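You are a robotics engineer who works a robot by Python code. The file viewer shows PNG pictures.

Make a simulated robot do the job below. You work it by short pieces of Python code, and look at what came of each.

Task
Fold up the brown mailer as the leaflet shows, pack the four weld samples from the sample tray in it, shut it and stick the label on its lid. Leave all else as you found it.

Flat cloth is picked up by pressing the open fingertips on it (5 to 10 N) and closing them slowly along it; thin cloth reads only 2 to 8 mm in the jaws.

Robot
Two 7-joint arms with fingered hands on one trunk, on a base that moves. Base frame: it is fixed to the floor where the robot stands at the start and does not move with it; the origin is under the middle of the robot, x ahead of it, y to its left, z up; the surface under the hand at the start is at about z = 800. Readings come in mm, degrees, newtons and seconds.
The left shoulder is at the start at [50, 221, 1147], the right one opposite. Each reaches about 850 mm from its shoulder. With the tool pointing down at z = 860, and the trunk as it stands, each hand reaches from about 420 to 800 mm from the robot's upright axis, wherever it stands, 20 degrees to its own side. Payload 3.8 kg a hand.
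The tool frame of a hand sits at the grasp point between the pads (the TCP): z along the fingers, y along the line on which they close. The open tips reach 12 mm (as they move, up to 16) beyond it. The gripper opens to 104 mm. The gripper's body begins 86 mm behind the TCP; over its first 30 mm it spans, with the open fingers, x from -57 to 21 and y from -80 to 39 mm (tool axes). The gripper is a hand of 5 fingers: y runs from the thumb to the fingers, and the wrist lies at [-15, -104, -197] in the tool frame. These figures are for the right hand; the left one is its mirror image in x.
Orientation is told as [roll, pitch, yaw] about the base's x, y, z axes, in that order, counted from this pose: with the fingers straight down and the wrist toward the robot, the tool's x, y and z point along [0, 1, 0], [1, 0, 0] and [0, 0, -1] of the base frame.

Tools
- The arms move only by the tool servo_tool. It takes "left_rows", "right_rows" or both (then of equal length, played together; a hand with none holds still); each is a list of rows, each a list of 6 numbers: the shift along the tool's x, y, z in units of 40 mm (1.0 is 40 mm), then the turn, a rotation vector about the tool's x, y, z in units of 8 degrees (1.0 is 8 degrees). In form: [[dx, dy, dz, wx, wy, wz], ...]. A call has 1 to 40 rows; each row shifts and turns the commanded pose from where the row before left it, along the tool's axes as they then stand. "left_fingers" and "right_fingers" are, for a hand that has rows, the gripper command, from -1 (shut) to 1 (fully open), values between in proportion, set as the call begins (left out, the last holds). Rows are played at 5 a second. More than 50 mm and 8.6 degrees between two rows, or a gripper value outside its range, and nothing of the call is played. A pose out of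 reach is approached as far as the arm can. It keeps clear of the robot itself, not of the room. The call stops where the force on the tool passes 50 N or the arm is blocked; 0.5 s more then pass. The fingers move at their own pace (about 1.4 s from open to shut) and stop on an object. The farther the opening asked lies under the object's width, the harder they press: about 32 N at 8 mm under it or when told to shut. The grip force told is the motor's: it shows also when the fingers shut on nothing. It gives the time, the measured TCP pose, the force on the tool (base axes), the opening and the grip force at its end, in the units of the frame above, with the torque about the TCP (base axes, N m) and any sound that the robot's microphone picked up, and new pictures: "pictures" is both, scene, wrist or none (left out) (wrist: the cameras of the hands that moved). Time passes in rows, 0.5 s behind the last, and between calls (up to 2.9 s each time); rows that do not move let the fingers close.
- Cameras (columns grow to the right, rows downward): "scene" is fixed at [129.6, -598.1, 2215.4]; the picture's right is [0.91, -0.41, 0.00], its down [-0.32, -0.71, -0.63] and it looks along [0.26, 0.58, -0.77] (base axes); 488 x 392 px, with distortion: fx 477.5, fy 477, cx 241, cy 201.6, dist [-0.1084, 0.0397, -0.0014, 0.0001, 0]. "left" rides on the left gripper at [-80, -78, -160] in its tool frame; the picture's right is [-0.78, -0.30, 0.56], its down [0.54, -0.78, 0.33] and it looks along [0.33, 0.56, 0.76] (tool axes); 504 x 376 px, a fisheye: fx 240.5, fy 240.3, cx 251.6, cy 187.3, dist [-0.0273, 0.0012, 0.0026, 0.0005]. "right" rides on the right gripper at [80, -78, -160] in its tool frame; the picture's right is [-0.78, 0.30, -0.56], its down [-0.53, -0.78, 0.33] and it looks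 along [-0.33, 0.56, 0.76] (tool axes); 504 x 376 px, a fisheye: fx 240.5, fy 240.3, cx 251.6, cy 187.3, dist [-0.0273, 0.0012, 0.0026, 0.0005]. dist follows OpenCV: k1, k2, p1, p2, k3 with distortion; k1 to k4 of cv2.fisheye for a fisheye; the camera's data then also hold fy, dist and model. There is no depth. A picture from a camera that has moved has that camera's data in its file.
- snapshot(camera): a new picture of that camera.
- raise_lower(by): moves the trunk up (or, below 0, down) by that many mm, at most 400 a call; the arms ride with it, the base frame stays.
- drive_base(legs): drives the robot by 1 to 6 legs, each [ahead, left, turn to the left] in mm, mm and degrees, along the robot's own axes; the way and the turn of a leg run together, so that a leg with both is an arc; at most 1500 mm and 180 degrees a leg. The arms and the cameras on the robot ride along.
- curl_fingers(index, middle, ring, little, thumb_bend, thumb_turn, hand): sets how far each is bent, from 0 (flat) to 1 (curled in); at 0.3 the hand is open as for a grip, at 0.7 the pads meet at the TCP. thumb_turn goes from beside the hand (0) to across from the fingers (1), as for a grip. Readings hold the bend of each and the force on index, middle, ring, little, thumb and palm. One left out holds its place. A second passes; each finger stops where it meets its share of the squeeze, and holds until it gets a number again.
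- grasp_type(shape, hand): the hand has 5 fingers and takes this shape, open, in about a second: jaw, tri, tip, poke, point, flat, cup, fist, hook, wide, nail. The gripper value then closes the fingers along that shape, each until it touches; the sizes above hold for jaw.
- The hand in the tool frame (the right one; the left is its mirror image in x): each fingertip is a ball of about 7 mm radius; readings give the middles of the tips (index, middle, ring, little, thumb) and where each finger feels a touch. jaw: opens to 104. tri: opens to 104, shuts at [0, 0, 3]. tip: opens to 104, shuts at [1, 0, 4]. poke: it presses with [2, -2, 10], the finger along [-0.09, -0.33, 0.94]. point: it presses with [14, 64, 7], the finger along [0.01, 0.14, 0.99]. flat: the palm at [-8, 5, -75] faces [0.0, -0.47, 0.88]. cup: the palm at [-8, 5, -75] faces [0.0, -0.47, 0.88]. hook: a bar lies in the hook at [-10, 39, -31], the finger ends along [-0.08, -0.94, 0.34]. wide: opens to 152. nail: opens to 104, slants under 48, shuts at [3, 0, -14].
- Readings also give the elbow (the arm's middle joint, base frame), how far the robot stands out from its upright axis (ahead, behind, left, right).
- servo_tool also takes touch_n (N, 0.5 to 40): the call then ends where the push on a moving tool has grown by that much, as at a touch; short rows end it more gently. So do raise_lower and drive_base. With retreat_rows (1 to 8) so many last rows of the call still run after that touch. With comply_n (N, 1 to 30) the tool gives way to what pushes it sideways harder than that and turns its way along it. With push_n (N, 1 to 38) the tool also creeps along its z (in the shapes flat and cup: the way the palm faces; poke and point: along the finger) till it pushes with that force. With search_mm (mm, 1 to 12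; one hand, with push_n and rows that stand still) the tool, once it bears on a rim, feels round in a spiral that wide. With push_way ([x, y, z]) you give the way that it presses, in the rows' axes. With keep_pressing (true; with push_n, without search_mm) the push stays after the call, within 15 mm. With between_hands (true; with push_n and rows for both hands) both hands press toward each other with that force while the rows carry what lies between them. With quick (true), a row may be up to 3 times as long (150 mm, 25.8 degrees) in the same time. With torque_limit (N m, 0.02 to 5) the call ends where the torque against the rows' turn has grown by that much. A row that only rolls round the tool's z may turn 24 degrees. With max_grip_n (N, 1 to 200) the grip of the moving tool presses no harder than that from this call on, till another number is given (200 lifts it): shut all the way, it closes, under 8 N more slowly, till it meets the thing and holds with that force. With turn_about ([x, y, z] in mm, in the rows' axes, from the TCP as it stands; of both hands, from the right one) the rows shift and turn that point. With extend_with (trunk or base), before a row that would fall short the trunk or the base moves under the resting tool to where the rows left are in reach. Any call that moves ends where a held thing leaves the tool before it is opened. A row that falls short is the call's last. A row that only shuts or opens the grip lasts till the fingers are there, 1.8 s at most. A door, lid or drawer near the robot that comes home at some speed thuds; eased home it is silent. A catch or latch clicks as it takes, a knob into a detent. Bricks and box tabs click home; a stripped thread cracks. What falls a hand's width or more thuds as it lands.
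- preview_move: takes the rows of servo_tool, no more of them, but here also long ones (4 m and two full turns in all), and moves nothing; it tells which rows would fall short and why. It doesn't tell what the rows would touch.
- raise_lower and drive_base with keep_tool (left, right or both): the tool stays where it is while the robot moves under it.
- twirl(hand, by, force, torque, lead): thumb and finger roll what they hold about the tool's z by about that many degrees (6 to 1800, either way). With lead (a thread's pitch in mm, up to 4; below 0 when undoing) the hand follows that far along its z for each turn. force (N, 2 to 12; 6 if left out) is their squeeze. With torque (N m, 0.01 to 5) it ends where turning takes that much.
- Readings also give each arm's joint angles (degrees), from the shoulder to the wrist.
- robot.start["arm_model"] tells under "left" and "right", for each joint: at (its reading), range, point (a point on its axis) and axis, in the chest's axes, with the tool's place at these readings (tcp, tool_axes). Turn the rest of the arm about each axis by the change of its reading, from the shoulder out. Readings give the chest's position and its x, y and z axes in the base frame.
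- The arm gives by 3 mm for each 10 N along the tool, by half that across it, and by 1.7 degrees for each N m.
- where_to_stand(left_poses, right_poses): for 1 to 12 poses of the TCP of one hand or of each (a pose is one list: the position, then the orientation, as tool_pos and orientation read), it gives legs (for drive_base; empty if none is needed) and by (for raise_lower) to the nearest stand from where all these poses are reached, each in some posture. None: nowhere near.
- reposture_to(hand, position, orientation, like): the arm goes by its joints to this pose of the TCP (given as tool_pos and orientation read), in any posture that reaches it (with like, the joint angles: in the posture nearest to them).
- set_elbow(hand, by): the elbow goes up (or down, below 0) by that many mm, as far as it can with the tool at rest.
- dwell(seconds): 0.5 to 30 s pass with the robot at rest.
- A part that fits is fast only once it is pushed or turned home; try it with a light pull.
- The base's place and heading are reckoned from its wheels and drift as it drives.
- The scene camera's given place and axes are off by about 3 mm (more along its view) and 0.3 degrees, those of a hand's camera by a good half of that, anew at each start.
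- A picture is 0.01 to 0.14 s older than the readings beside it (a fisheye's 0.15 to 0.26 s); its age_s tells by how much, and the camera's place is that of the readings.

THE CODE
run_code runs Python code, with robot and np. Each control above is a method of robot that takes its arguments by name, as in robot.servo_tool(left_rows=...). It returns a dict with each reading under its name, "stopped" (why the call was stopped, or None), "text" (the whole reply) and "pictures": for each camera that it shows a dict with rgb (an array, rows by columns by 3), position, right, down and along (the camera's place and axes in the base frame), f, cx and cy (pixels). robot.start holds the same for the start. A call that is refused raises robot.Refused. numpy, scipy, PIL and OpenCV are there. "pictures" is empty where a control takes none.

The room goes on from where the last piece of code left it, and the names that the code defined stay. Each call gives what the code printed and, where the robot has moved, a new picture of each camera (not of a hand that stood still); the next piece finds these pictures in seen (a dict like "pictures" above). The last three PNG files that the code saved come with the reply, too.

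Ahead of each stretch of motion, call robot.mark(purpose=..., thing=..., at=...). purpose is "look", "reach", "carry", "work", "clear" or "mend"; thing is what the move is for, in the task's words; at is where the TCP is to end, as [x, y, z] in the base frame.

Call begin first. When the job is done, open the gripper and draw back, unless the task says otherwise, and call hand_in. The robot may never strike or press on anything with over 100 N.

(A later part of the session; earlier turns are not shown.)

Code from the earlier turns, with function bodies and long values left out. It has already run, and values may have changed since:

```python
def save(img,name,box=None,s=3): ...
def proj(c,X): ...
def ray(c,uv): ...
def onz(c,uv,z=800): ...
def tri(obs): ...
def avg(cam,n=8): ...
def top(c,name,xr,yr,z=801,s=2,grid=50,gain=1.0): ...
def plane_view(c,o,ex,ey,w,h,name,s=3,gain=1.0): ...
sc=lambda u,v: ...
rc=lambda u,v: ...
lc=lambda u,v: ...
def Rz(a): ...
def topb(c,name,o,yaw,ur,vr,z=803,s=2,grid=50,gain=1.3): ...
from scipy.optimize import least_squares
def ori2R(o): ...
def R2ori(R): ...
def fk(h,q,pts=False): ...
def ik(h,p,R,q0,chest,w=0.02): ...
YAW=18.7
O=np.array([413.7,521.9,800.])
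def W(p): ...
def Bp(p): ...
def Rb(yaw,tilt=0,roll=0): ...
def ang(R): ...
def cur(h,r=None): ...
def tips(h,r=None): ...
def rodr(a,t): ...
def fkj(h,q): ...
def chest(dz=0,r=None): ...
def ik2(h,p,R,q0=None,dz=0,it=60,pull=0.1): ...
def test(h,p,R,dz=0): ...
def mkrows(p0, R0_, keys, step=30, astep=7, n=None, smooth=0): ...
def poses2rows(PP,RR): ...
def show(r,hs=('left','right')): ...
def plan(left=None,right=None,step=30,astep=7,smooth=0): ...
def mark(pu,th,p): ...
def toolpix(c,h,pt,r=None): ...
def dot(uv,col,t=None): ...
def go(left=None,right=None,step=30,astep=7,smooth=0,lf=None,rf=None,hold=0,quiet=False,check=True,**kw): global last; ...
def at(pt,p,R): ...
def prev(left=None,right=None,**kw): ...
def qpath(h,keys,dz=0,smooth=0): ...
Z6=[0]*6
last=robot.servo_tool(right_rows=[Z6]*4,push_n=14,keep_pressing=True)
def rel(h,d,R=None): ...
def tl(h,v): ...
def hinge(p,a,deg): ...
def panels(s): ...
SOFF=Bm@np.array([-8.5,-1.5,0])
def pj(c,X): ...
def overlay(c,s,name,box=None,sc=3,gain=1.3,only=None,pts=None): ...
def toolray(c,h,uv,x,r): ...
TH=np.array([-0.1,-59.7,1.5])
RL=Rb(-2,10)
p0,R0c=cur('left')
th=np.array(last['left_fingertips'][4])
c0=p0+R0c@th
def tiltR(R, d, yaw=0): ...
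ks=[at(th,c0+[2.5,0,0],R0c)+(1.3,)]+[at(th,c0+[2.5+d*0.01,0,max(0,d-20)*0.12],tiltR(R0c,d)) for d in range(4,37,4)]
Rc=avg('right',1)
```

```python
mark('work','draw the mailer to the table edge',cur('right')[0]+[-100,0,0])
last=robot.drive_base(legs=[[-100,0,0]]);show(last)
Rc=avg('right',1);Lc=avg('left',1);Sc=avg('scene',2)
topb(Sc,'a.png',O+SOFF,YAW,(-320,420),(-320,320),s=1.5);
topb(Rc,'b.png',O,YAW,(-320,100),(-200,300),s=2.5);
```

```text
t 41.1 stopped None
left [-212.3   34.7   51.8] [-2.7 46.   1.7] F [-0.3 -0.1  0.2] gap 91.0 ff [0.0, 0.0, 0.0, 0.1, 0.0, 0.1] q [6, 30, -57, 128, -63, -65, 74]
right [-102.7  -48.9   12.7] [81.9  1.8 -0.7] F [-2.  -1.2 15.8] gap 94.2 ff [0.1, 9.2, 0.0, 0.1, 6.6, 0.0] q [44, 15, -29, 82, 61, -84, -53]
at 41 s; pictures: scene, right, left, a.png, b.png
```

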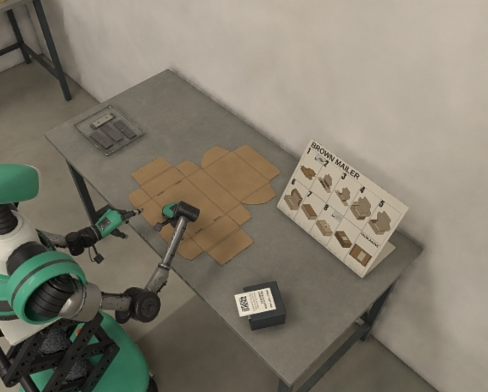

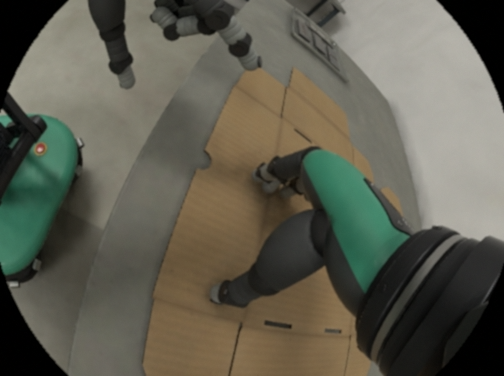

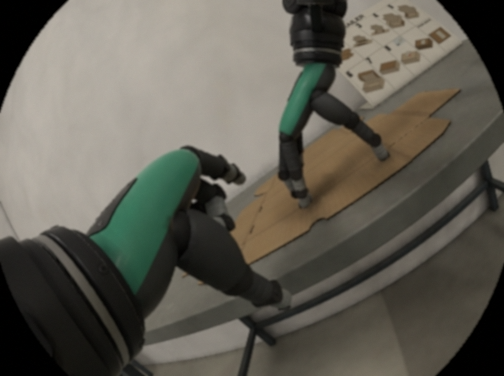

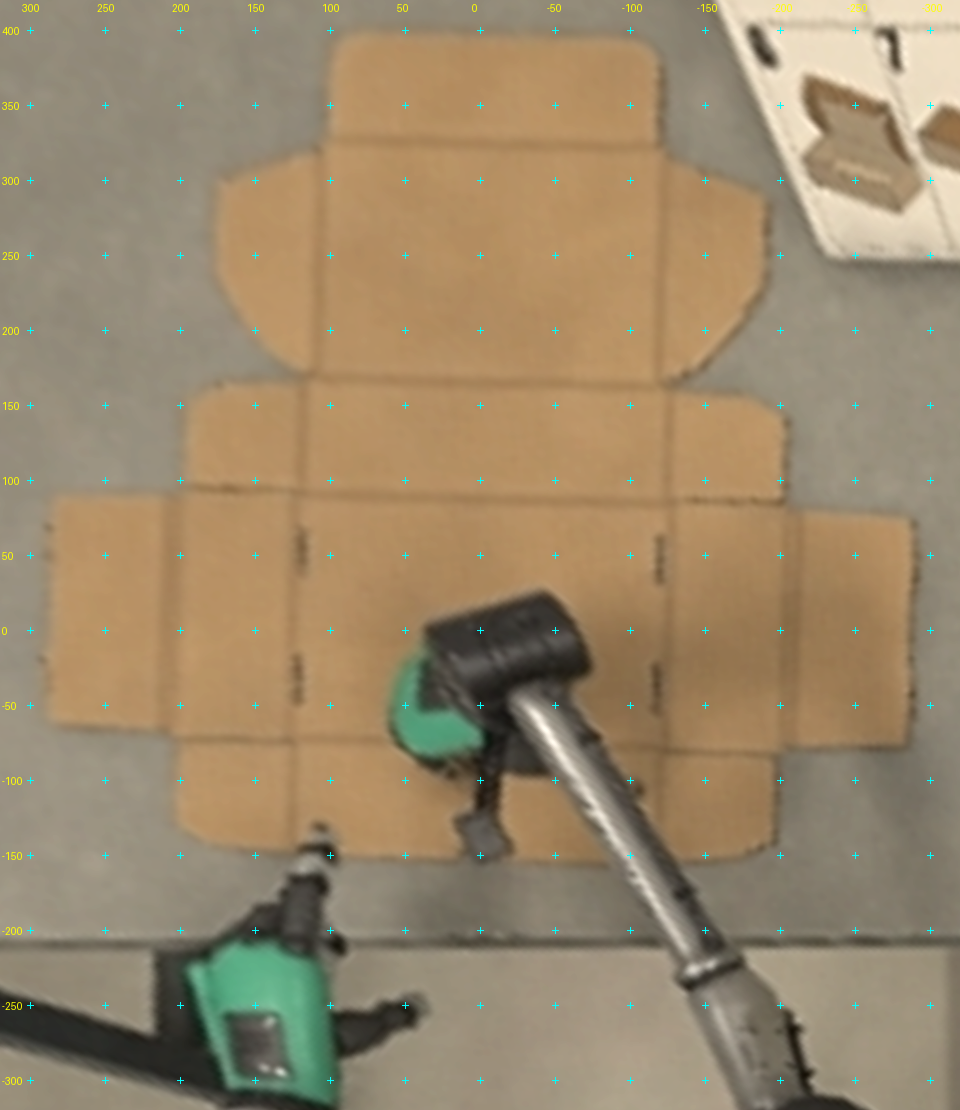

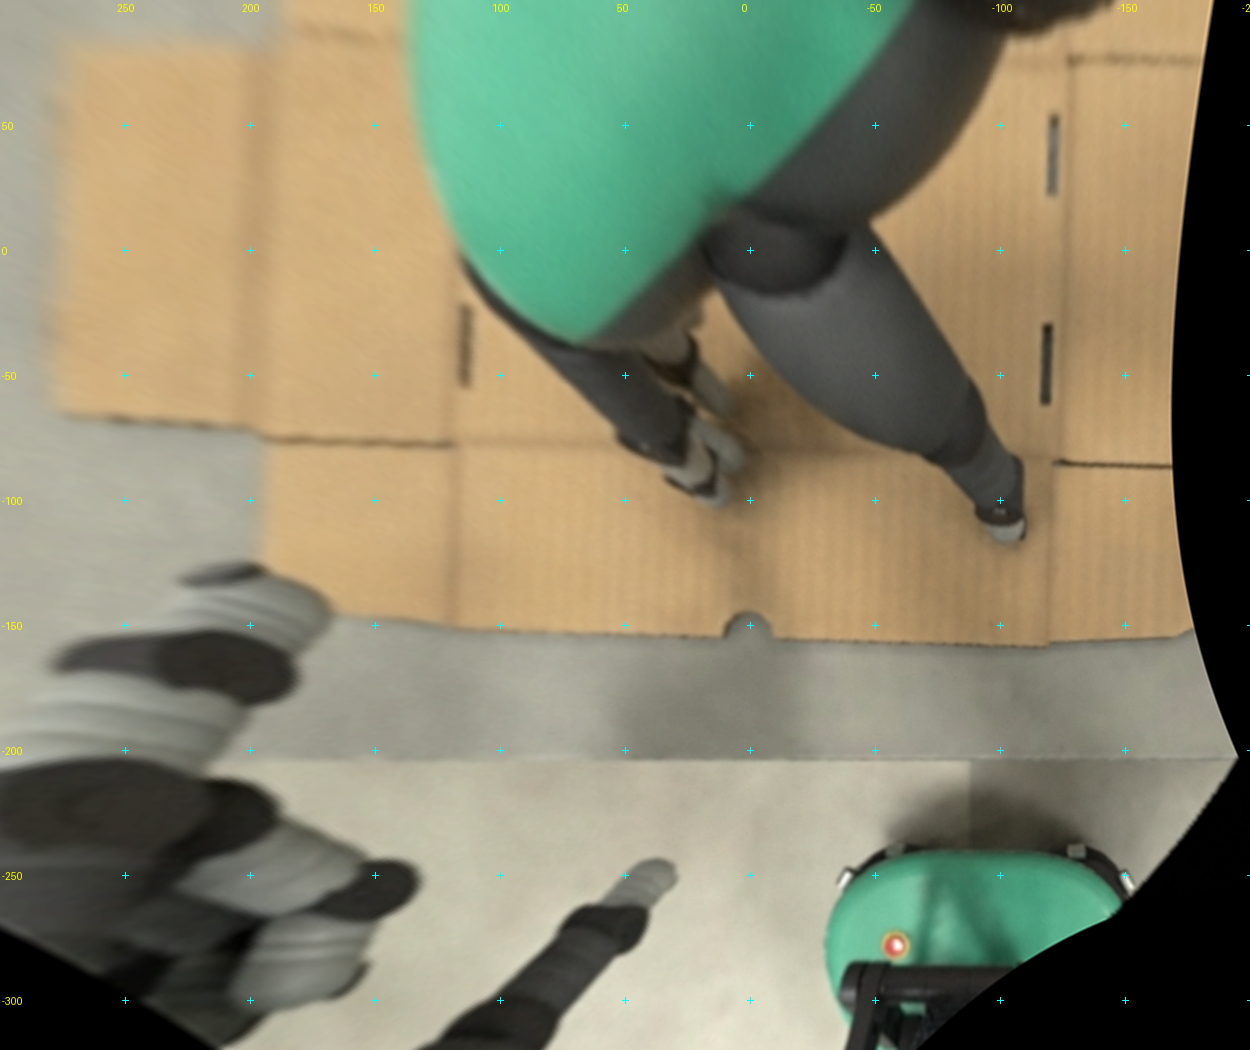

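```python
IXL=np.array([1.5,57.3,2.4]);MDR=np.array([-11.3,58.9,4.0])
RLp=Rb(0,-9);RRp=Rb(0,-9)
kl=[rel('left',(20,25,25),Rb(-2,36)),((-40,190,65),Rb(0,5)),at(IXL,(106,245,19),RLp)]
kr=[rel('right',(5,-10,28),Rb(75,1)),((0,-190,50),Rb(20,-5)),at(MDR,(95,-250,19),RRp)]
prev(left=kl,right=kr,smooth=1)
prev(left=kl+[at(IXL,(106,245,7),RLp),at(IXL,(-80,245,7),RLp)],right=kr+[at(MDR,(95,-250,7),RRp),at(MDR,(-80,-250,7),RRp)])
mark('reach','rear edges of the side flaps',kl[-1][0])
go(left=kl,right=kr,smooth=1)
print(tips('left').round(1),tips('right').round(1))
Rc=avg('right',1);Lc=avg('left',1)
topb(Lc,'a.png',O,YAW,(-220,200),(-100,350),s=2);
topb(Rc,'b.png',O,YAW,(-220,200),(-350,100),s=2);
```

```text
12 rows: every row is in reach
19 rows: every row is in reach
t 47.0 stopped None
left [ 49.6 244.2  28.6] [ 0.1 -9.2 -0. ] F [0.1 0.4 0.2] gap 91.0 ff [0.0, 0.1, 0.0, 0.0, 0.0, 0.0] q [61, 21, -30, 58, 31, -74, 13]
right [  40.1 -239.4   31.5] [ 0.3 -9.2 -0.2] F [-0.6 -0.3  0.6] gap 103.5 ff [0.1, 0.0, 0.0, 0.0, 0.0, 0.0] q [57, 16, -21, 61, 23, -77, 9]
[[106.3 243.3  17.1]
 [ 52.3 252.4  75.5]
 [ 51.6 268.9  84. ]
 [ 50.8 279.8  91.5]
 [ -9.  244.5  36.5]] [[  96.7 -233.6   19.5]
 [  97.7 -250.4   18. ]
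 [  99.1 -267.4   21.7]
 [  99.7 -282.2   41.3]
 [ -18.9 -239.5   38.8]]
at 47 s; pictures: scene, right, left, a.png, b.png
```

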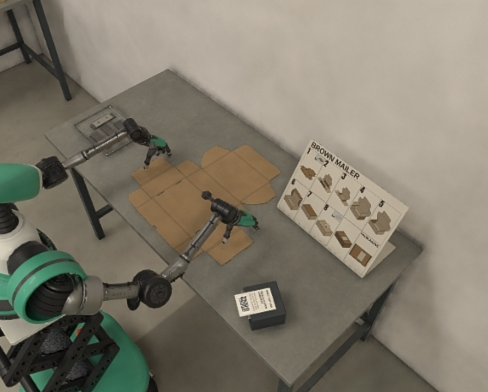

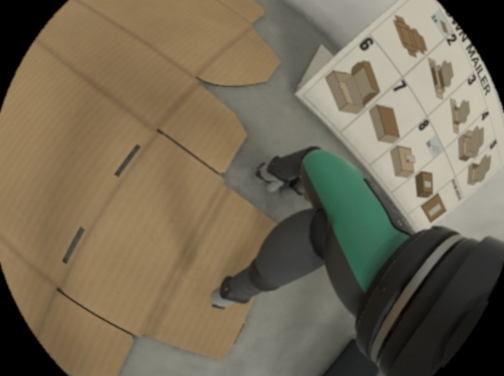

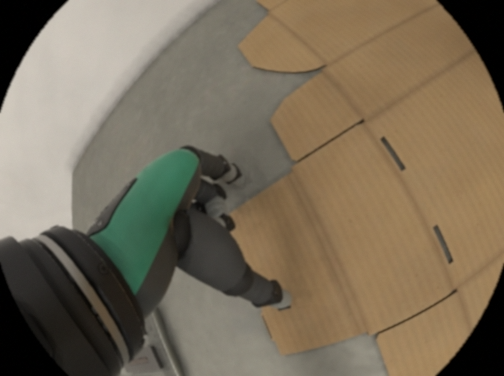

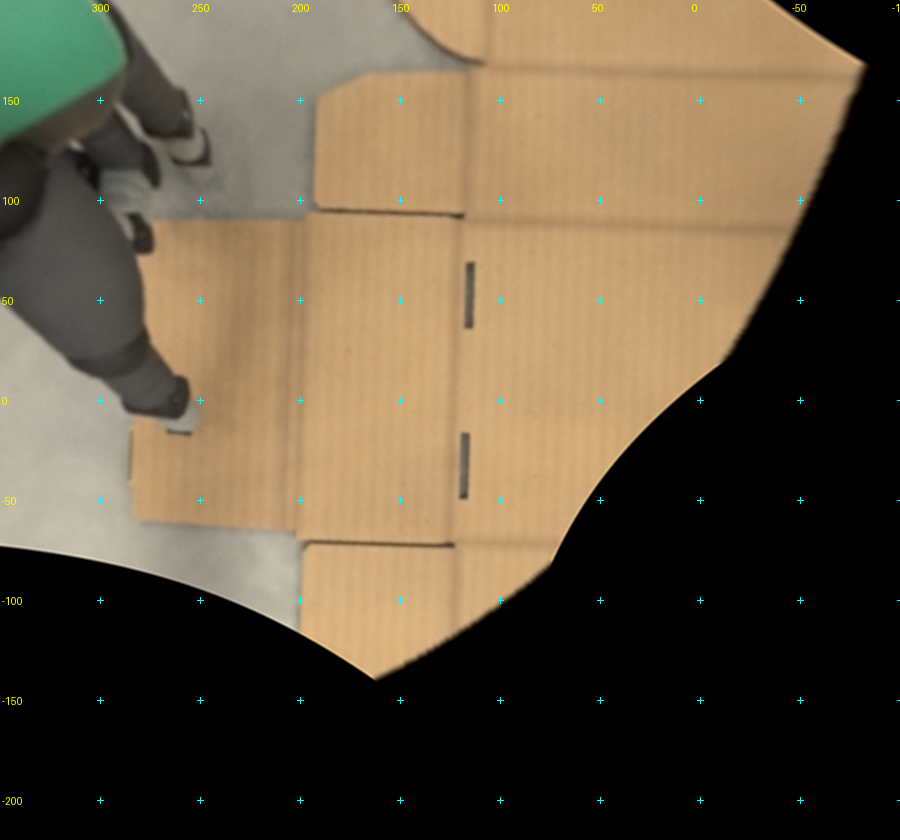

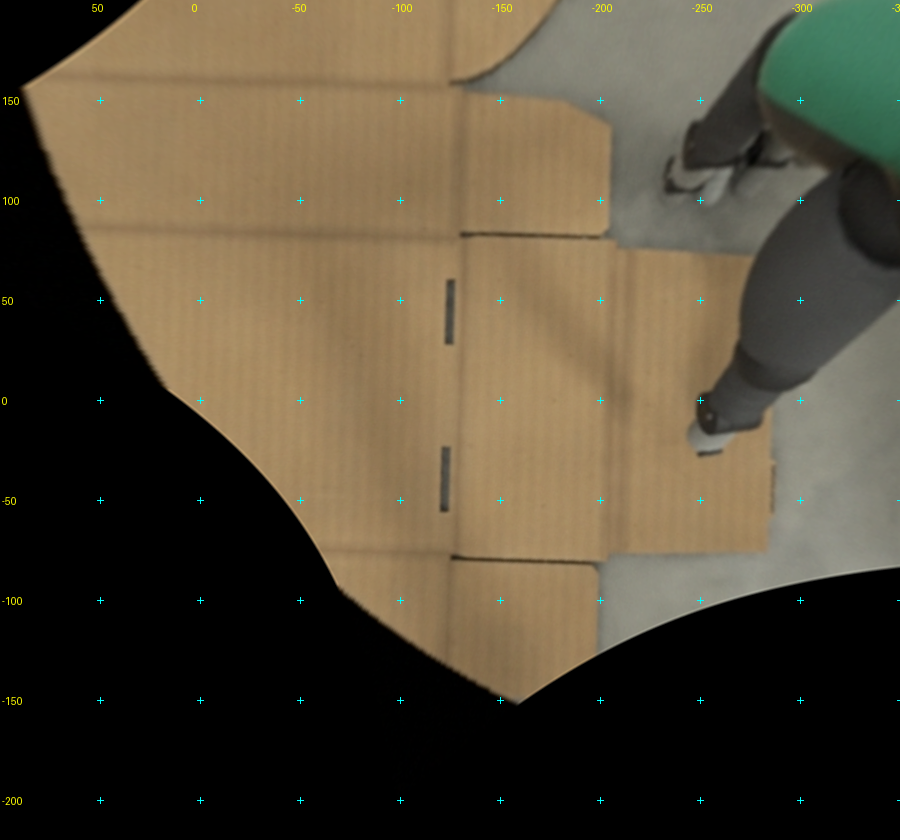

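```python
mark('work','draw the mailer to the table edge',at(IXL,(-80,245,7),RLp)[0])
go(left=[rel('left',(-2,0,-8))],right=[rel('right',(-2,0,-9))],step=4,hold=3,push_n=2)
print(tips('left')[0].round(1),tips('right')[:2].round(1))
dl=-80-tips('left')[0][0];dr=-80-tips('right')[1][0]
go(left=[rel('left',(-15,0,0))+(4,),rel('left',(dl+12,0,0)),rel('left',(dl,0,0))+(5,)],right=[rel('right',(-20,0,0))+(5.3,),rel('right',(dr+12,0,0)),rel('right',(dr,0,0))+(5,)],step=11,push_n=2)
print(tips('left')[0].round(1),tips('right')[:2].round(1))
Rc=avg('right',2);Lc=avg('left',2)
topb(Lc,'a.png',O,YAW,(-350,100),(-100,350),s=2);
topb(Rc,'b.png',O,YAW,(-350,100),(-350,100),s=2);
```

```text
t 48.5 stopped None
left [ 47.3 244.4  18.1] [ 0.1 -8.9 -0.1] F [-0.8  0.2  0.7] gap 91.0 ff [1.6, 0.0, 0.0, 0.0, 0.0, 0.0] q [60, 21, -30, 58, 31, -72, 13]
right [  36.7 -238.4   21.4] [ 0.3 -8.7 -0.1] F [-0.9  1.   2.9] gap 103.4 ff [0.0, 3.4, 0.0, 0.1, 0.1, 0.1] q [56, 16, -21, 61, 22, -76, 9]
  ! left_mean force: [-0.03, -0.01, 0.26]
  ! right_mean force: [-0.28, 0.35, 2.41]
[104.  243.5   6.9] [[  93.5 -232.7    9.9]
 [  94.4 -249.5    8.3]]
t 53.3 stopped None
left [-136.5  243.7   21.9] [ 0.1 -9.  -0.1] F [-0.4 -0.5  0. ] gap 90.4 ff [0.1, 0.0, 0.1, 0.0, 0.0, 0.1] q [25, 42, -19, 113, 34, -86, 30]
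right [-137.5 -237.    24.3] [ 0.3 -8.7 -0.1] F [ 0.9 -0.5  3.3] gap 104.1 ff [0.1, 3.2, 0.0, 0.0, 0.0, 0.0] q [23, 29, -13, 113, 25, -91, 21]
[-79.7 242.8  10.6] [[ -79.9 -230.9   12.5]
 [ -78.8 -247.3   11.1]]
at 53 s; pictures: scene, right, left, a.png, b.png
```

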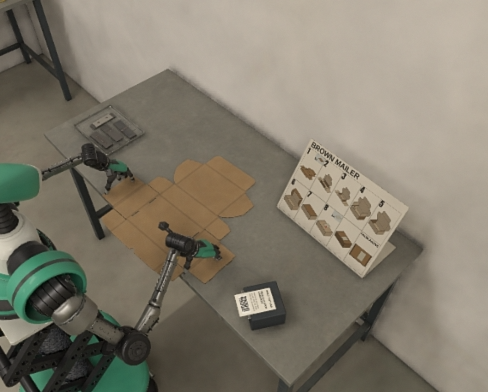

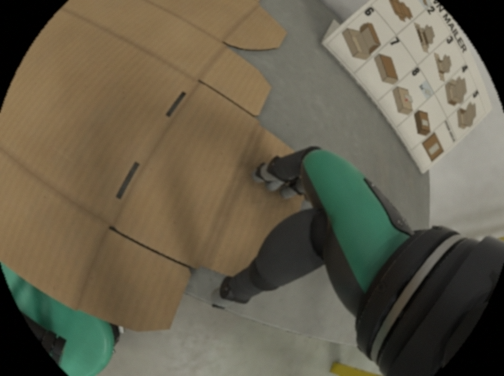

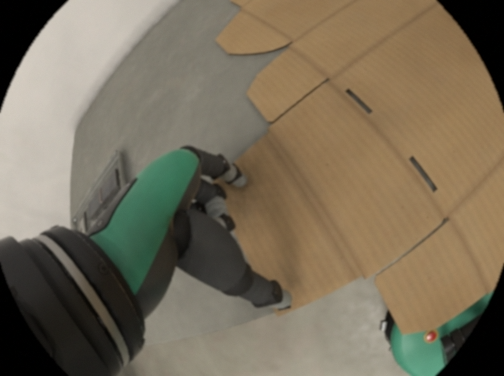

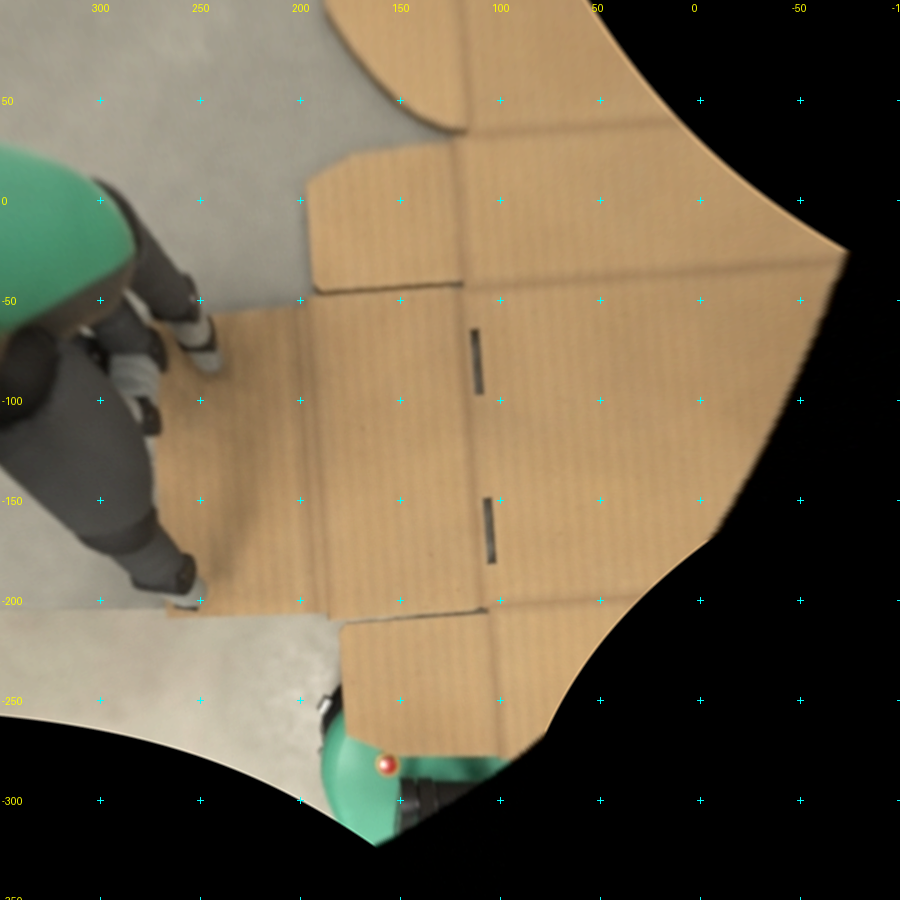

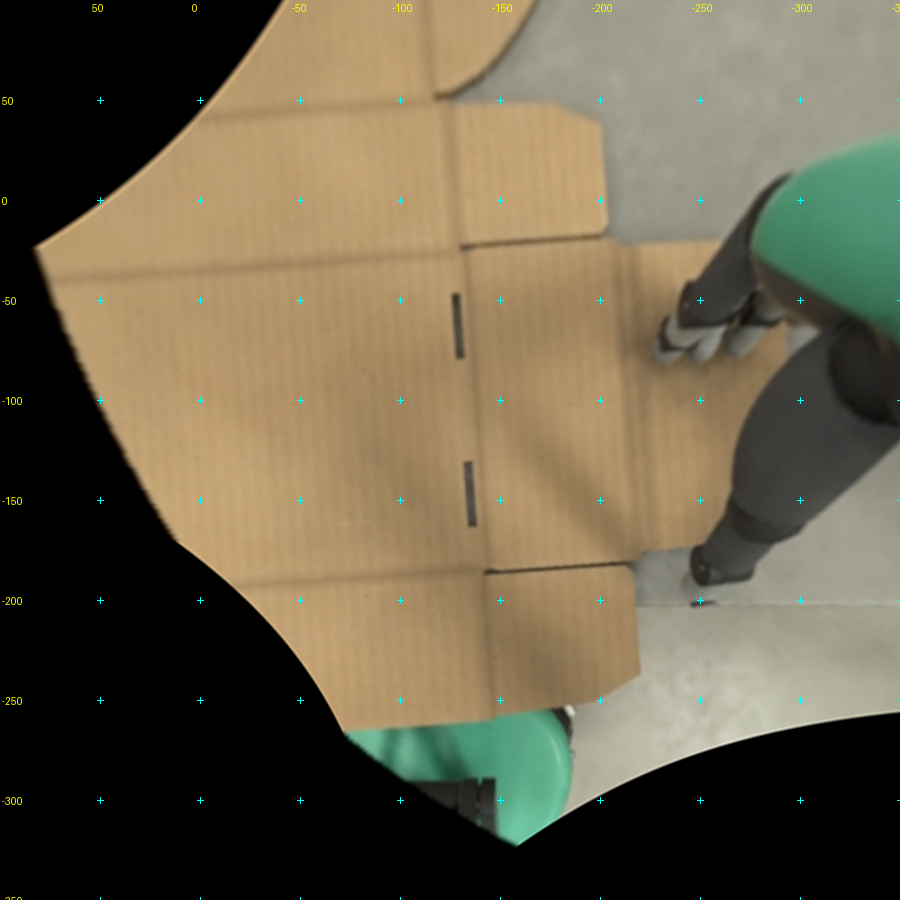

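```python
s=dict(u=-113.8,v=-11.5,yaw=4.4)
def BT(p): return Rz(s['yaw'])@np.array(p,float)+[s['u'],s['v'],0]
def TB(p): return Rz(s['yaw']).T@(np.array(p,float)-[s['u'],s['v'],0])
def RB(yaw,tilt=0,roll=0): return Rb(yaw+s['yaw'],tilt,roll)
THN=np.array([-0.7,-28.9,-15.0])
def fw(th,rho,off,v):
    a=np.radians(th);return BT((-81-rho*np.cos(a)-off*np.sin(a),v,1.7+rho*np.sin(a)-off*np.cos(a)))
RL=RB(-10,35);RH=RB(84,1)
kl=[rel('left',(-5,0,30),Rb(0,0)),at(THN,BT((-165,150,55)),RB(-8,22)),at(THN,BT((-186,80,22)),RL),at(THN,BT((-184,70,-12)),RL)+(15,),at(THN,fw(0,68,13,70),RL)+(10,)]
kr=[rel('right',(0,5,30),Rb(8,-6)),(BT((-5,-110,45)),RB(60,0)),(BT((0,-53,21)),RH)]
arc=[at(THN,fw(t,68,8.7,70),RL) for t in range(5,121,5)]
prev(left=kl+arc,right=kr)
mark('reach','front wall of the mailer',kl[-1][0])
go(left=kl,right=kr,lf=-0.2)
print(TB(tips('left')[4]).round(1),TB(tips('left')[0]).round(1),last['left_fingertips'][4])
mark('work','hold the mailer base down',BT((0,-53,13)))
last=robot.servo_tool(right_rows=[[0,0,0.08,0,0,0]]+[Z6]*4,push_n=10,keep_pressing=True);show(last,['right'])
```

```text
21 rows: left hand would fall short: row 6, 7 (row 6: joint 4 at its end (1 is at the shoulder); short by 18.0 mm and 2.0 degrees; another posture of the arm reaches the last pose; with extend_with the robot looks for a place from which the rows are in reach)
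Traceback (most recent call last):
  File "code27", line 15, in <module>
    go(left=kl,right=kr,lf=-0.2)
    ~~^^^^^^^^^^^^^^^^^^^^^^^^^^
  File "code13", line 7, in go
    if 'fall short' in t and 'would fall short' in t: raise RuntimeError(t)
                                                      ^^^^^^^^^^^^^^^^^^^^^
RuntimeError: left hand would fall short: row 6, 7 (row 6: joint 4 at its end (1 is at the shoulder); short by 16.0 mm and 2.0 degrees; another posture of the arm reaches the last pose; with extend_with the robot looks for a place from which the rows are in reach)
left fingertips at the last pose, as now bent (base frame): [[224.0, 500.0, 825.0], [144.0, 491.0, 829.0], [134.0, 505.0, 834.0], [127.0, 515.0, 839.0], [129.0, 478.0, 759.0]]
right fingertips at the last pose, as now bent (base frame): [[308.0, 480.0, 818.0], [324.0, 486.0, 816.0], [340.0, 491.0, 820.0], [356.0, 492.0, 839.0], [348.0, 369.0, 816.0]]
at 54 s; pictures: scene, left
```

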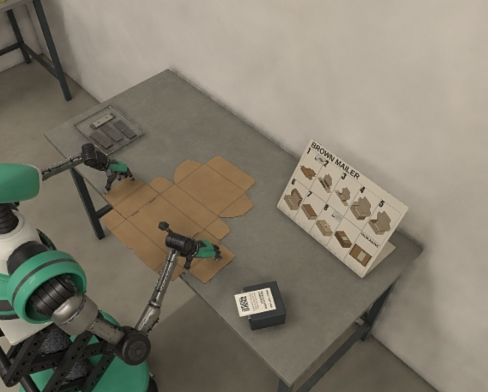

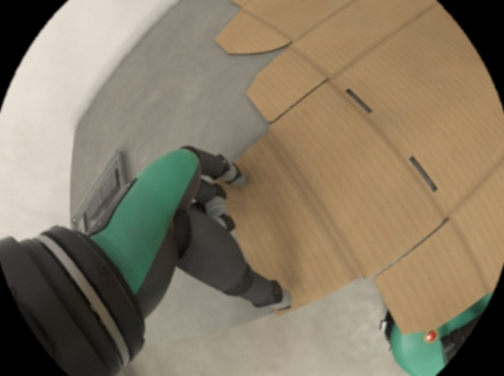

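```python
kl=[rel('left',(0,-5,25),Rb(0,-2)),at(THN,BT((-105,140,38)),RB(-5,16)),at(THN,BT((-165,80,24)),RB(-8,32)),at(THN,BT((-183,70,16)),RL)+(15,),at(THN,BT((-183,70,-12)),RL)+(15,),at(THN,fw(0,68,13,70),RL)+(10,)]
prev(left=kl+arc,right=kr)
mark('reach','front wall of the mailer',kl[-1][0])
go(left=kl,right=kr,lf=-0.2)
print(TB(tips('left')[4]).round(1),TB(tips('left')[0]).round(1),last['left_fingertips'][4])
mark('work','hold the mailer base down',BT((0,-53,13)))
last=robot.servo_tool(right_rows=[[0,0,0.08,0,0,0]]+[Z6]*4,push_n=10,keep_pressing=True);show(last,['right'])
```

```text
21 rows: every row is in reach
t 57.2 stopped None
left [-235.9   45.1   -6.2] [-5.7 34.7 -0.1] F [ 0.8 -0.4 -0.4] gap 42.5 ff [0.0, 0.1, 0.0, 0.1, 0.0, 0.0] q [-2, 32, -51, 128, -52, -58, 70]
right [-109.4  -66.2   18.6] [88.3  0.9  0.5] F [ 0.3 -0.9 -0.1] gap 104.1 ff [0.0, 0.1, 0.0, 0.0, 0.0, 0.0] q [47, 18, -30, 81, 66, -88, -58]
[-150.    70.    -9.9] [-101.7   62.1   21.3] [-1.6, -29.1, -15.6]
t 58.7 stopped None
right [-109.3  -64.7   11.7] [88.3  1.7  0.1] F [-1.7 -1.8  9.6] gap 97.5 ff [0.0, 8.3, 0.1, 0.0, 2.1, 0.0] q [46, 18, -30, 80, 66, -87, -59]
  ! left_mean force: [-0.24, 0.04, 0.14]
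  ! right_mean force: [-0.58, -1.85, 8.56]
at 59 s; pictures: scene, right, left
```

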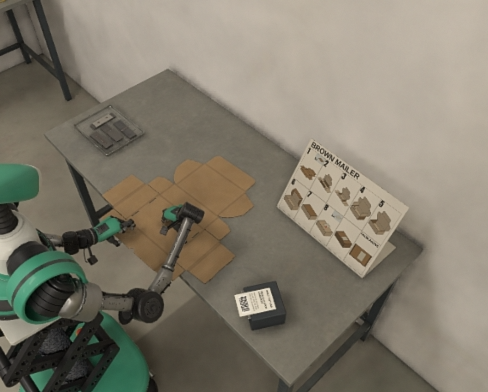

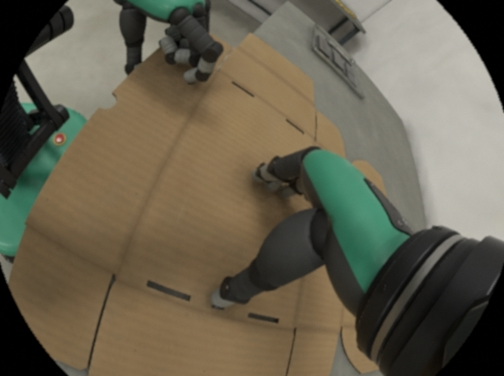

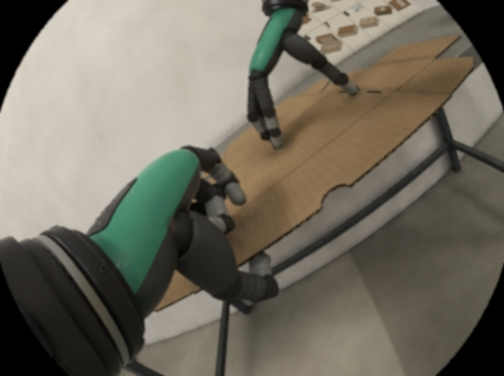

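```python
arc=[at(THN,fw(t,66,8.7,70),RL) for t in range(4,113,6)]
mark('work','front wall of the mailer',arc[-1][0])
go(left=arc,step=8,hold=4)
print(TB(tips('left')[4]).round(1),last['left_fingertips'][4]);show(last,['right'])
Rc=avg('right',1);Lc=avg('left',1)
s['F']=112
overlay(Rc,s,'a.png',sc=2.5);overlay(Lc,s,'b.png',sc=2.5)
```

```text
t 63.5 stopped None
left [-151.5   50.    71.1] [-5.4 35.3 -0.5] F [-4.1  1.   1. ] gap 43.4 ff [0.0, 0.0, 0.0, 0.0, 3.2, 0.0] q [13, 28, -43, 129, -30, -62, 54]
  ! left_mean force: [-4.09, -0.52, 0.53]
  ! right_mean force: [1.35, 0.57, 9.77]
[-65.3  67.   67.4] [-2.9, -28.6, -15.7]
t 63.5 stopped None
right [-108.9  -63.8   12.8] [88.3  1.3  0. ] F [ 1.1 -0.4 10.7] gap 94.9 ff [0.0, 6.3, 0.1, 0.0, 4.0, 0.1] q [46, 18, -30, 80, 66, -87, -58]
  ! left_mean force: [-4.09, -0.52, 0.53]
  ! right_mean force: [1.35, 0.57, 9.77]
at 64 s; pictures: scene, left, a.png, b.png
```

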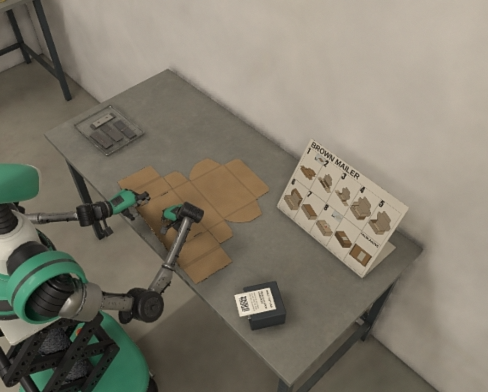

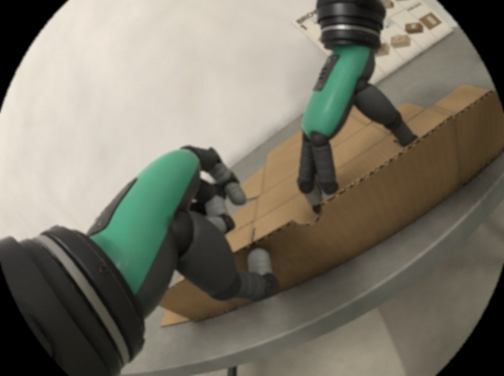

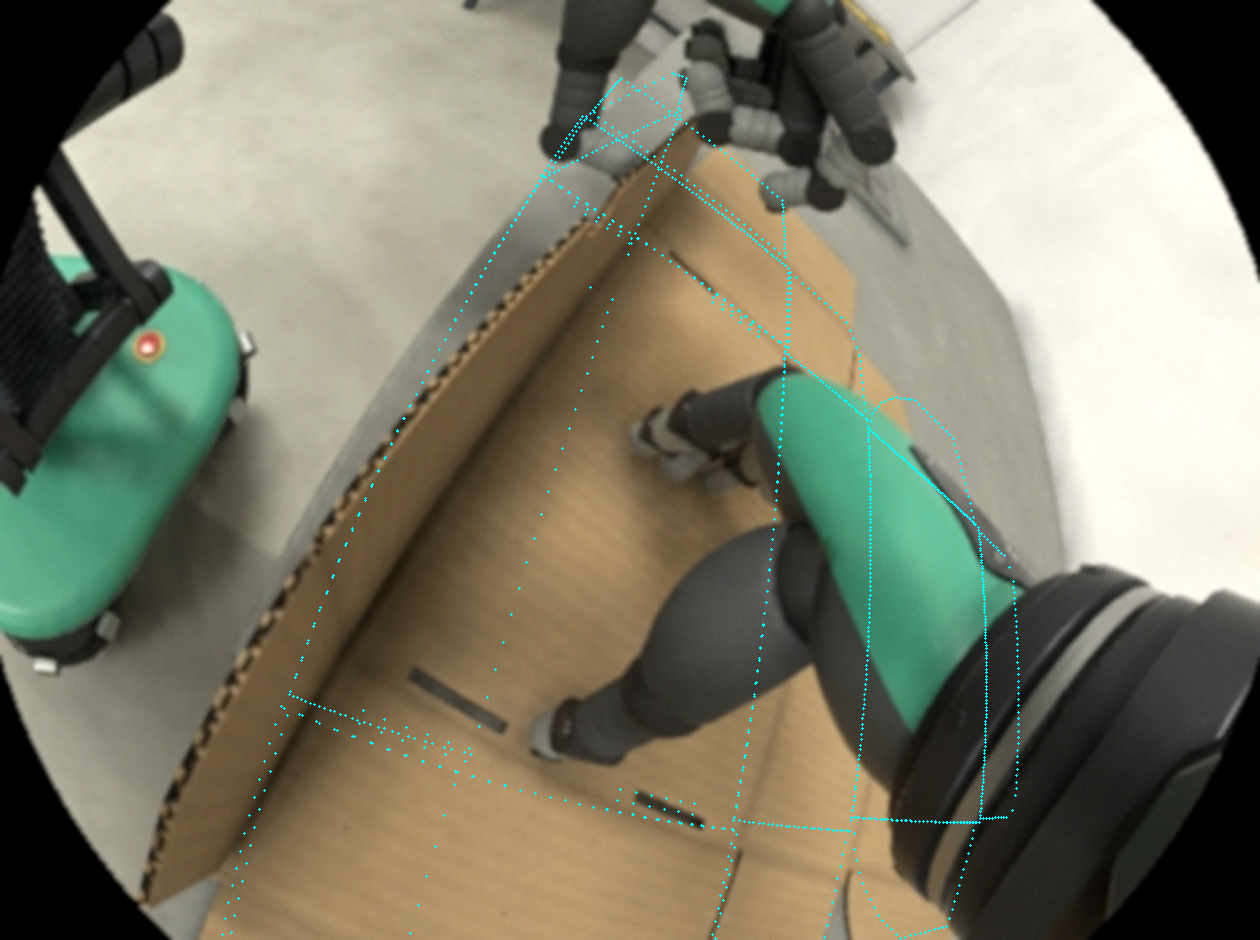

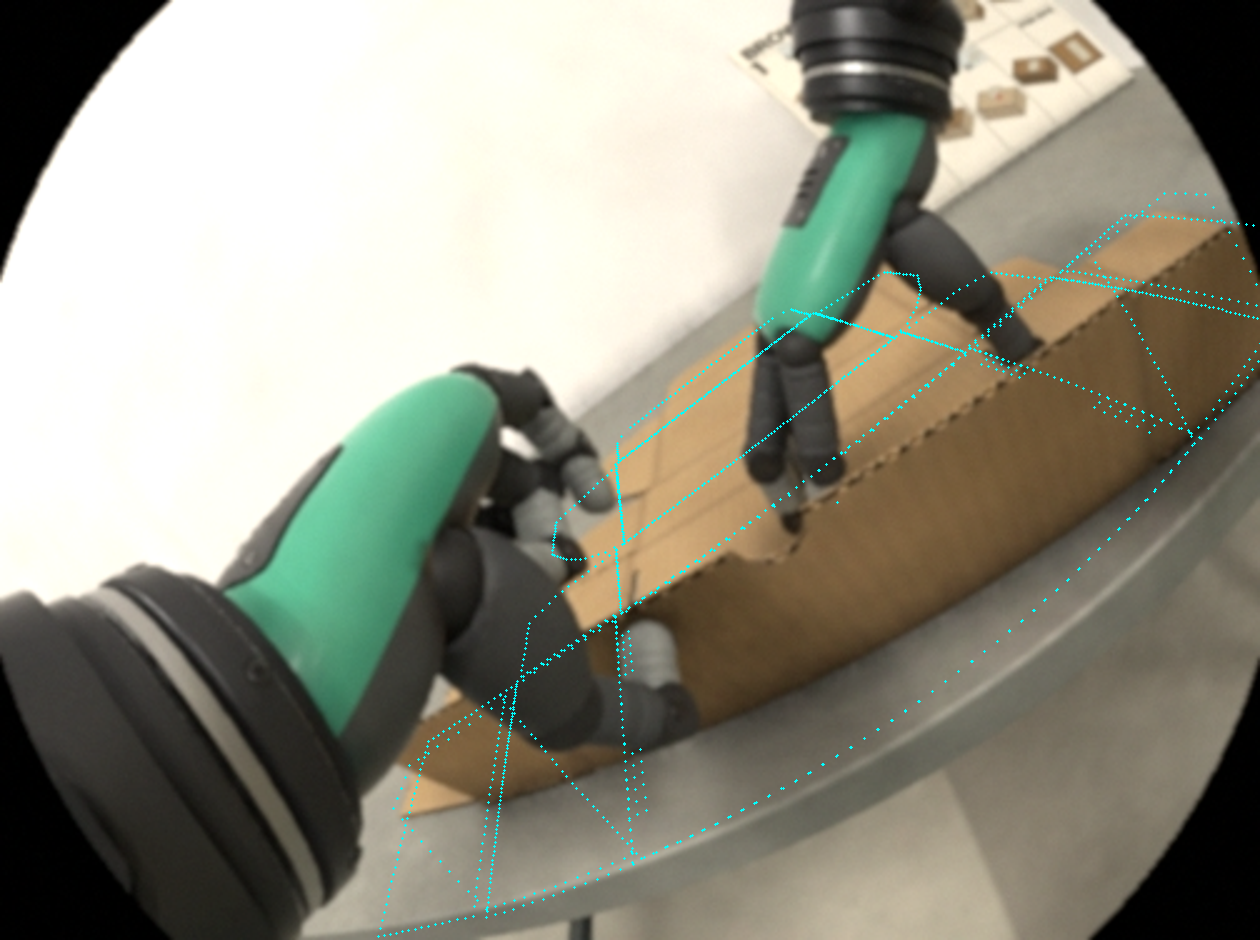

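```python
def frames(s):
    g=lambda k:s.get(k,0)
    T={};T0=np.eye(4);T0[:3,:3]=Rz(g('yaw'))@rodr(np.array([0,-1.,0]),np.radians(g('pitch')))@rodr(np.array([1.,0,0]),np.radians(g('roll')));T0[:3,3]=[g('u'),g('v'),1.7+g('z')];T['base']=T0
    T['F']=T0@hinge((-81,0,0),(0,1,0),g('F'));T['B']=T0@hinge((81,0,0),(0,-1,0),g('B'))
    T['L']=T['B']@hinge((159,0,0),(0,-1,0),g('L'));T['T']=T['L']@hinge((318,0,0),(0,-1,0),g('T'))
    for n,sg in (('l',1),('r',-1)):
        T['EF'+n]=T['F']@hinge((0,121*sg,0),(sg,0,0),g('EF'+n));T['EB'+n]=T['B']@hinge((0,121*sg,0),(sg,0,0),g('EB'+n))
        T['D'+n]=T['L']@hinge((0,114*sg,0),(sg,0,0),g('D'+n));T['S'+n]=T0@hinge((0,125*sg,0),(sg,0,0),g('S'+n))
        T['st'+n]=T['S'+n]@hinge((0,202*sg,0),(sg,0,0),g('I'+n)/2);T['I'+n]=T['st'+n]@hinge((0,211*sg,0),(sg,0,0),g('I'+n)/2)
    return T
OUT={'base':[(-81,-125),(81,-125),(81,125),(-81,125)],'F':[(-81,-121),(-159,-121),(-159,-10),(-149,0),(-159,10),(-159,121),(-81,121)],'B':[(81,-121),(159,-121),(159,121),(81,121)],'L':[(159,-114),(318,-114),(318,114),(159,114)],'T':[(318,-111),(372,-110),(385,-104),(390,-92),(390,92),(385,104),(372,110),(318,111)]}
for n,sg in (('l',1),('r',-1)):
    m=lambda pts:[(a,b*sg) for a,b in pts]
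    OUT['EF'+n]=m([(-84,121),(-84,199),(-142,199),(-154,175),(-157,121)]);OUT['EB'+n]=m([(84,121),(84,199),(142,199),(154,175),(157,121)])
    OUT['D'+n]=m([(161,114),(165,130),(177,148),(198,167),(227,184),(287,184),(311,114)]);OUT['S'+n]=m([(-82,125),(-82,202),(82,202),(82,125)])
    OUT['st'+n]=m([(-79,202),(-79,211),(79,211),(79,202)]);OUT['I'+n]=m([(-79,211),(-76,286),(76,286),(79,211)])
def pt(s,n,a,b,c=0,T=None): return ((T or frames(s))[n]@[a,b,c,1])[:3]
def panels(s):
    T=frames(s);P={n:np.array([pt(s,n,a,b,0,T) for a,b in o]) for n,o in OUT.items()}
    for sg in (1,-1):
        for c in (42.5,-42.5): P['slot%d%d'%(sg,c)]=np.array([pt(s,'base',a,b*sg,1.5,T) for a,b in [(c-16.5,117),(c-16.5,121),(c+16.5,121),(c+16.5,117)]])
    return P
def fit(s,keys,obs):
    def f(x):
        t=dict(s);t.update(zip(keys,x));T=frames(t)
        return np.concatenate([pj(c,pt(t,*ft,T=T) if len(ft)==4 else pt(t,*ft,0,T))-uv for c,uv,ft in obs])
    r=least_squares(f,[s.get(k,0) for k in keys]);t=dict(s);t.update(zip(keys,np.round(r.x,1).tolist()));print({k:t[k] for k in keys},'res',np.round(r.fun,1).tolist());return t
def px(x,y,sc,box=(0,0)): return np.array([box[0]+x/sc-.5,box[1]+y/sc-.5])
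obs=[(Rc,px(412,673,2.5),('base',-59,-119,1.5)),(Rc,px(505,728,2.5),('base',-26,-119,1.5)),(Rc,px(638,796,2.5),('base',26,-119,1.5)),(Rc,px(703,824,2.5),('base',59,-119,1.5)),(Rc,px(672,255,2.5),('base',-59,119,1.5)),(Rc,px(715,294,2.5),('base',-26,119,1.5)),(Lc,px(735,553,2.5),('F',-159,10)),(Lc,px(802,515,2.5),('F',-159,-10)),(Lc,px(1118,292,2.5),('F',-159,-121))]
s=fit(s,['u','v','yaw','F'],obs)
overlay(Rc,s,'a.png',sc=2.5);overlay(Lc,s,'b.png',sc=2.5)
print(TB(tips('left')[4]).round(1),[TB(t).round(0) for t in tips('right')])
```

```text
{'u': -83.9, 'v': -5.9, 'yaw': -6.5, 'F': 77.1} res [-0.3, 1.2, 0.5, 1.6, -0.3, 0.4, 1.0, 0.7, -0.5, -2.2, 0.7, -1.1, -2.4, -0.1, -3.2, -0.3, 3.4, -1.5]
[-105.8   44.5   67.4] [array([-29.,  -2.,  11.]), array([-12.,  -1.,  10.]), array([ 5.,  1., 14.]), array([20., -0., 33.]), array([ -14., -116.,   10.])]
at 64 s; pictures: a.png, b.png
```

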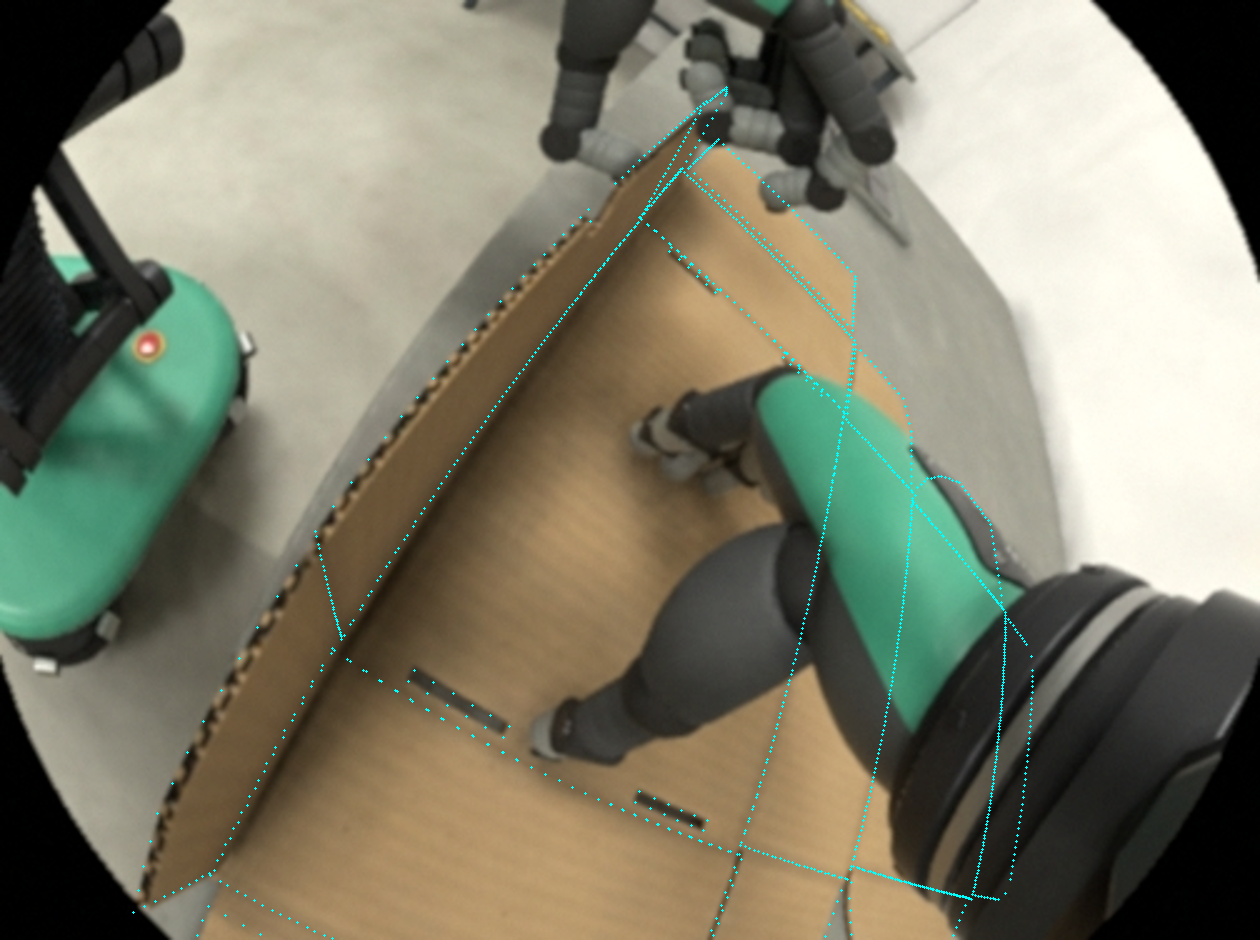

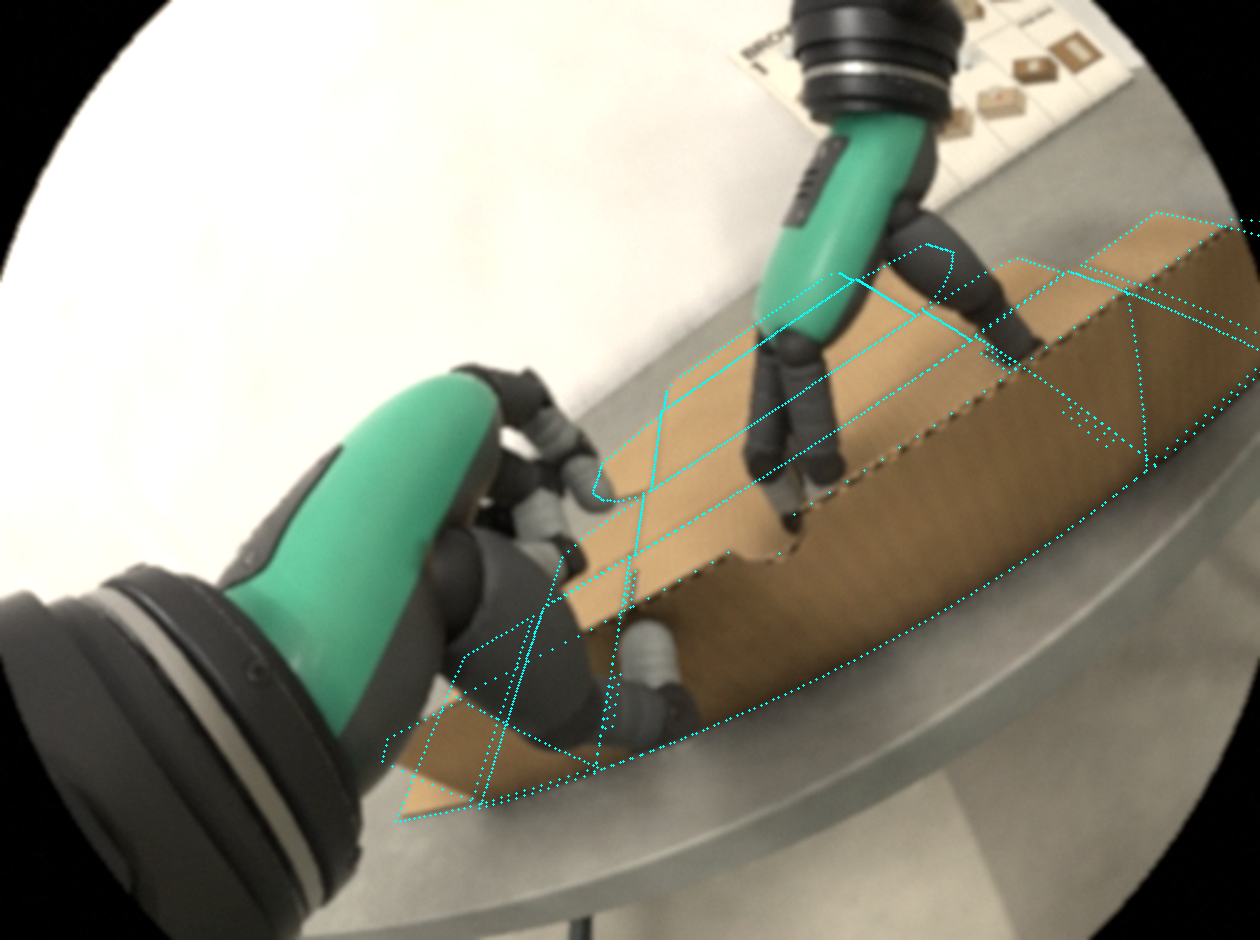

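```python
mark('work','front wall of the mailer',at(THN,fw(118,66,8.7,44),RL)[0])
last=robot.servo_tool(right_rows=[Z6]*4,push_n=23,keep_pressing=True);show(last)
RL=cur('left')[1];THN=np.array(last['left_fingertips'][4])
arc=[at(THN,fw(t,68,8.7,44),RL) for t in range(82,119,6)]
go(left=arc,step=8,hold=4)
print(TB(tips('left')[4]).round(1),last['left_fingertips'][4]);show(last,['right'])
Rc=avg('right',1);Lc=avg('left',1)
s['F']=118
overlay(Rc,s,'a.png',sc=2.5);overlay(Lc,s,'b.png',sc=2.5)
```

```text
t 64.8 stopped None
left [-151.6   49.5   71.3] [-5.4 35.3 -0.5] F [-3.3  0.7 -0.2] gap 42.4 ff [0.0, 0.1, 0.0, 0.0, 3.1, 0.0] q [13, 28, -43, 129, -30, -62, 54]
right [-109.   -63.5   12.6] [88.2  1.6 -0.4] F [ 1.  -1.  21.8] gap 95.5 ff [0.0, 12.3, 0.1, 0.0, 10.1, 0.0] q [46, 18, -30, 80, 66, -86, -59]
  ! left_mean force: [-3.3, 0.25, -0.32]
  ! right_mean force: [1.37, -0.88, 19.94]
t 67.5 stopped None
left [-105.4   45.7   71.2] [-5.4 35.3 -0.4] F [-3.7  1.2  0.6] gap 42.5 ff [0.0, 0.0, 0.1, 0.0, 3.2, 0.0] q [20, 25, -43, 120, -26, -60, 53]
  ! left_mean force: [-3.67, 0.09, 0.03]
  ! right_mean force: [1.1, -2.65, 22.59]
[-58.9  46.6  66.8] [-1.7, -28.4, -14.7]
t 67.5 stopped None
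right [-109.   -63.9   12.7] [88.2  1.5 -0.4] F [ 0.1 -2.7 22.3] gap 95.9 ff [0.1, 11.5, 0.0, 0.1, 10.9, 0.1] q [46, 18, -30, 80, 66, -86, -59]
  ! left_mean force: [-3.67, 0.09, 0.03]
  ! right_mean force: [1.1, -2.65, 22.59]
at 68 s; pictures: scene, left, a.png, b.png
```

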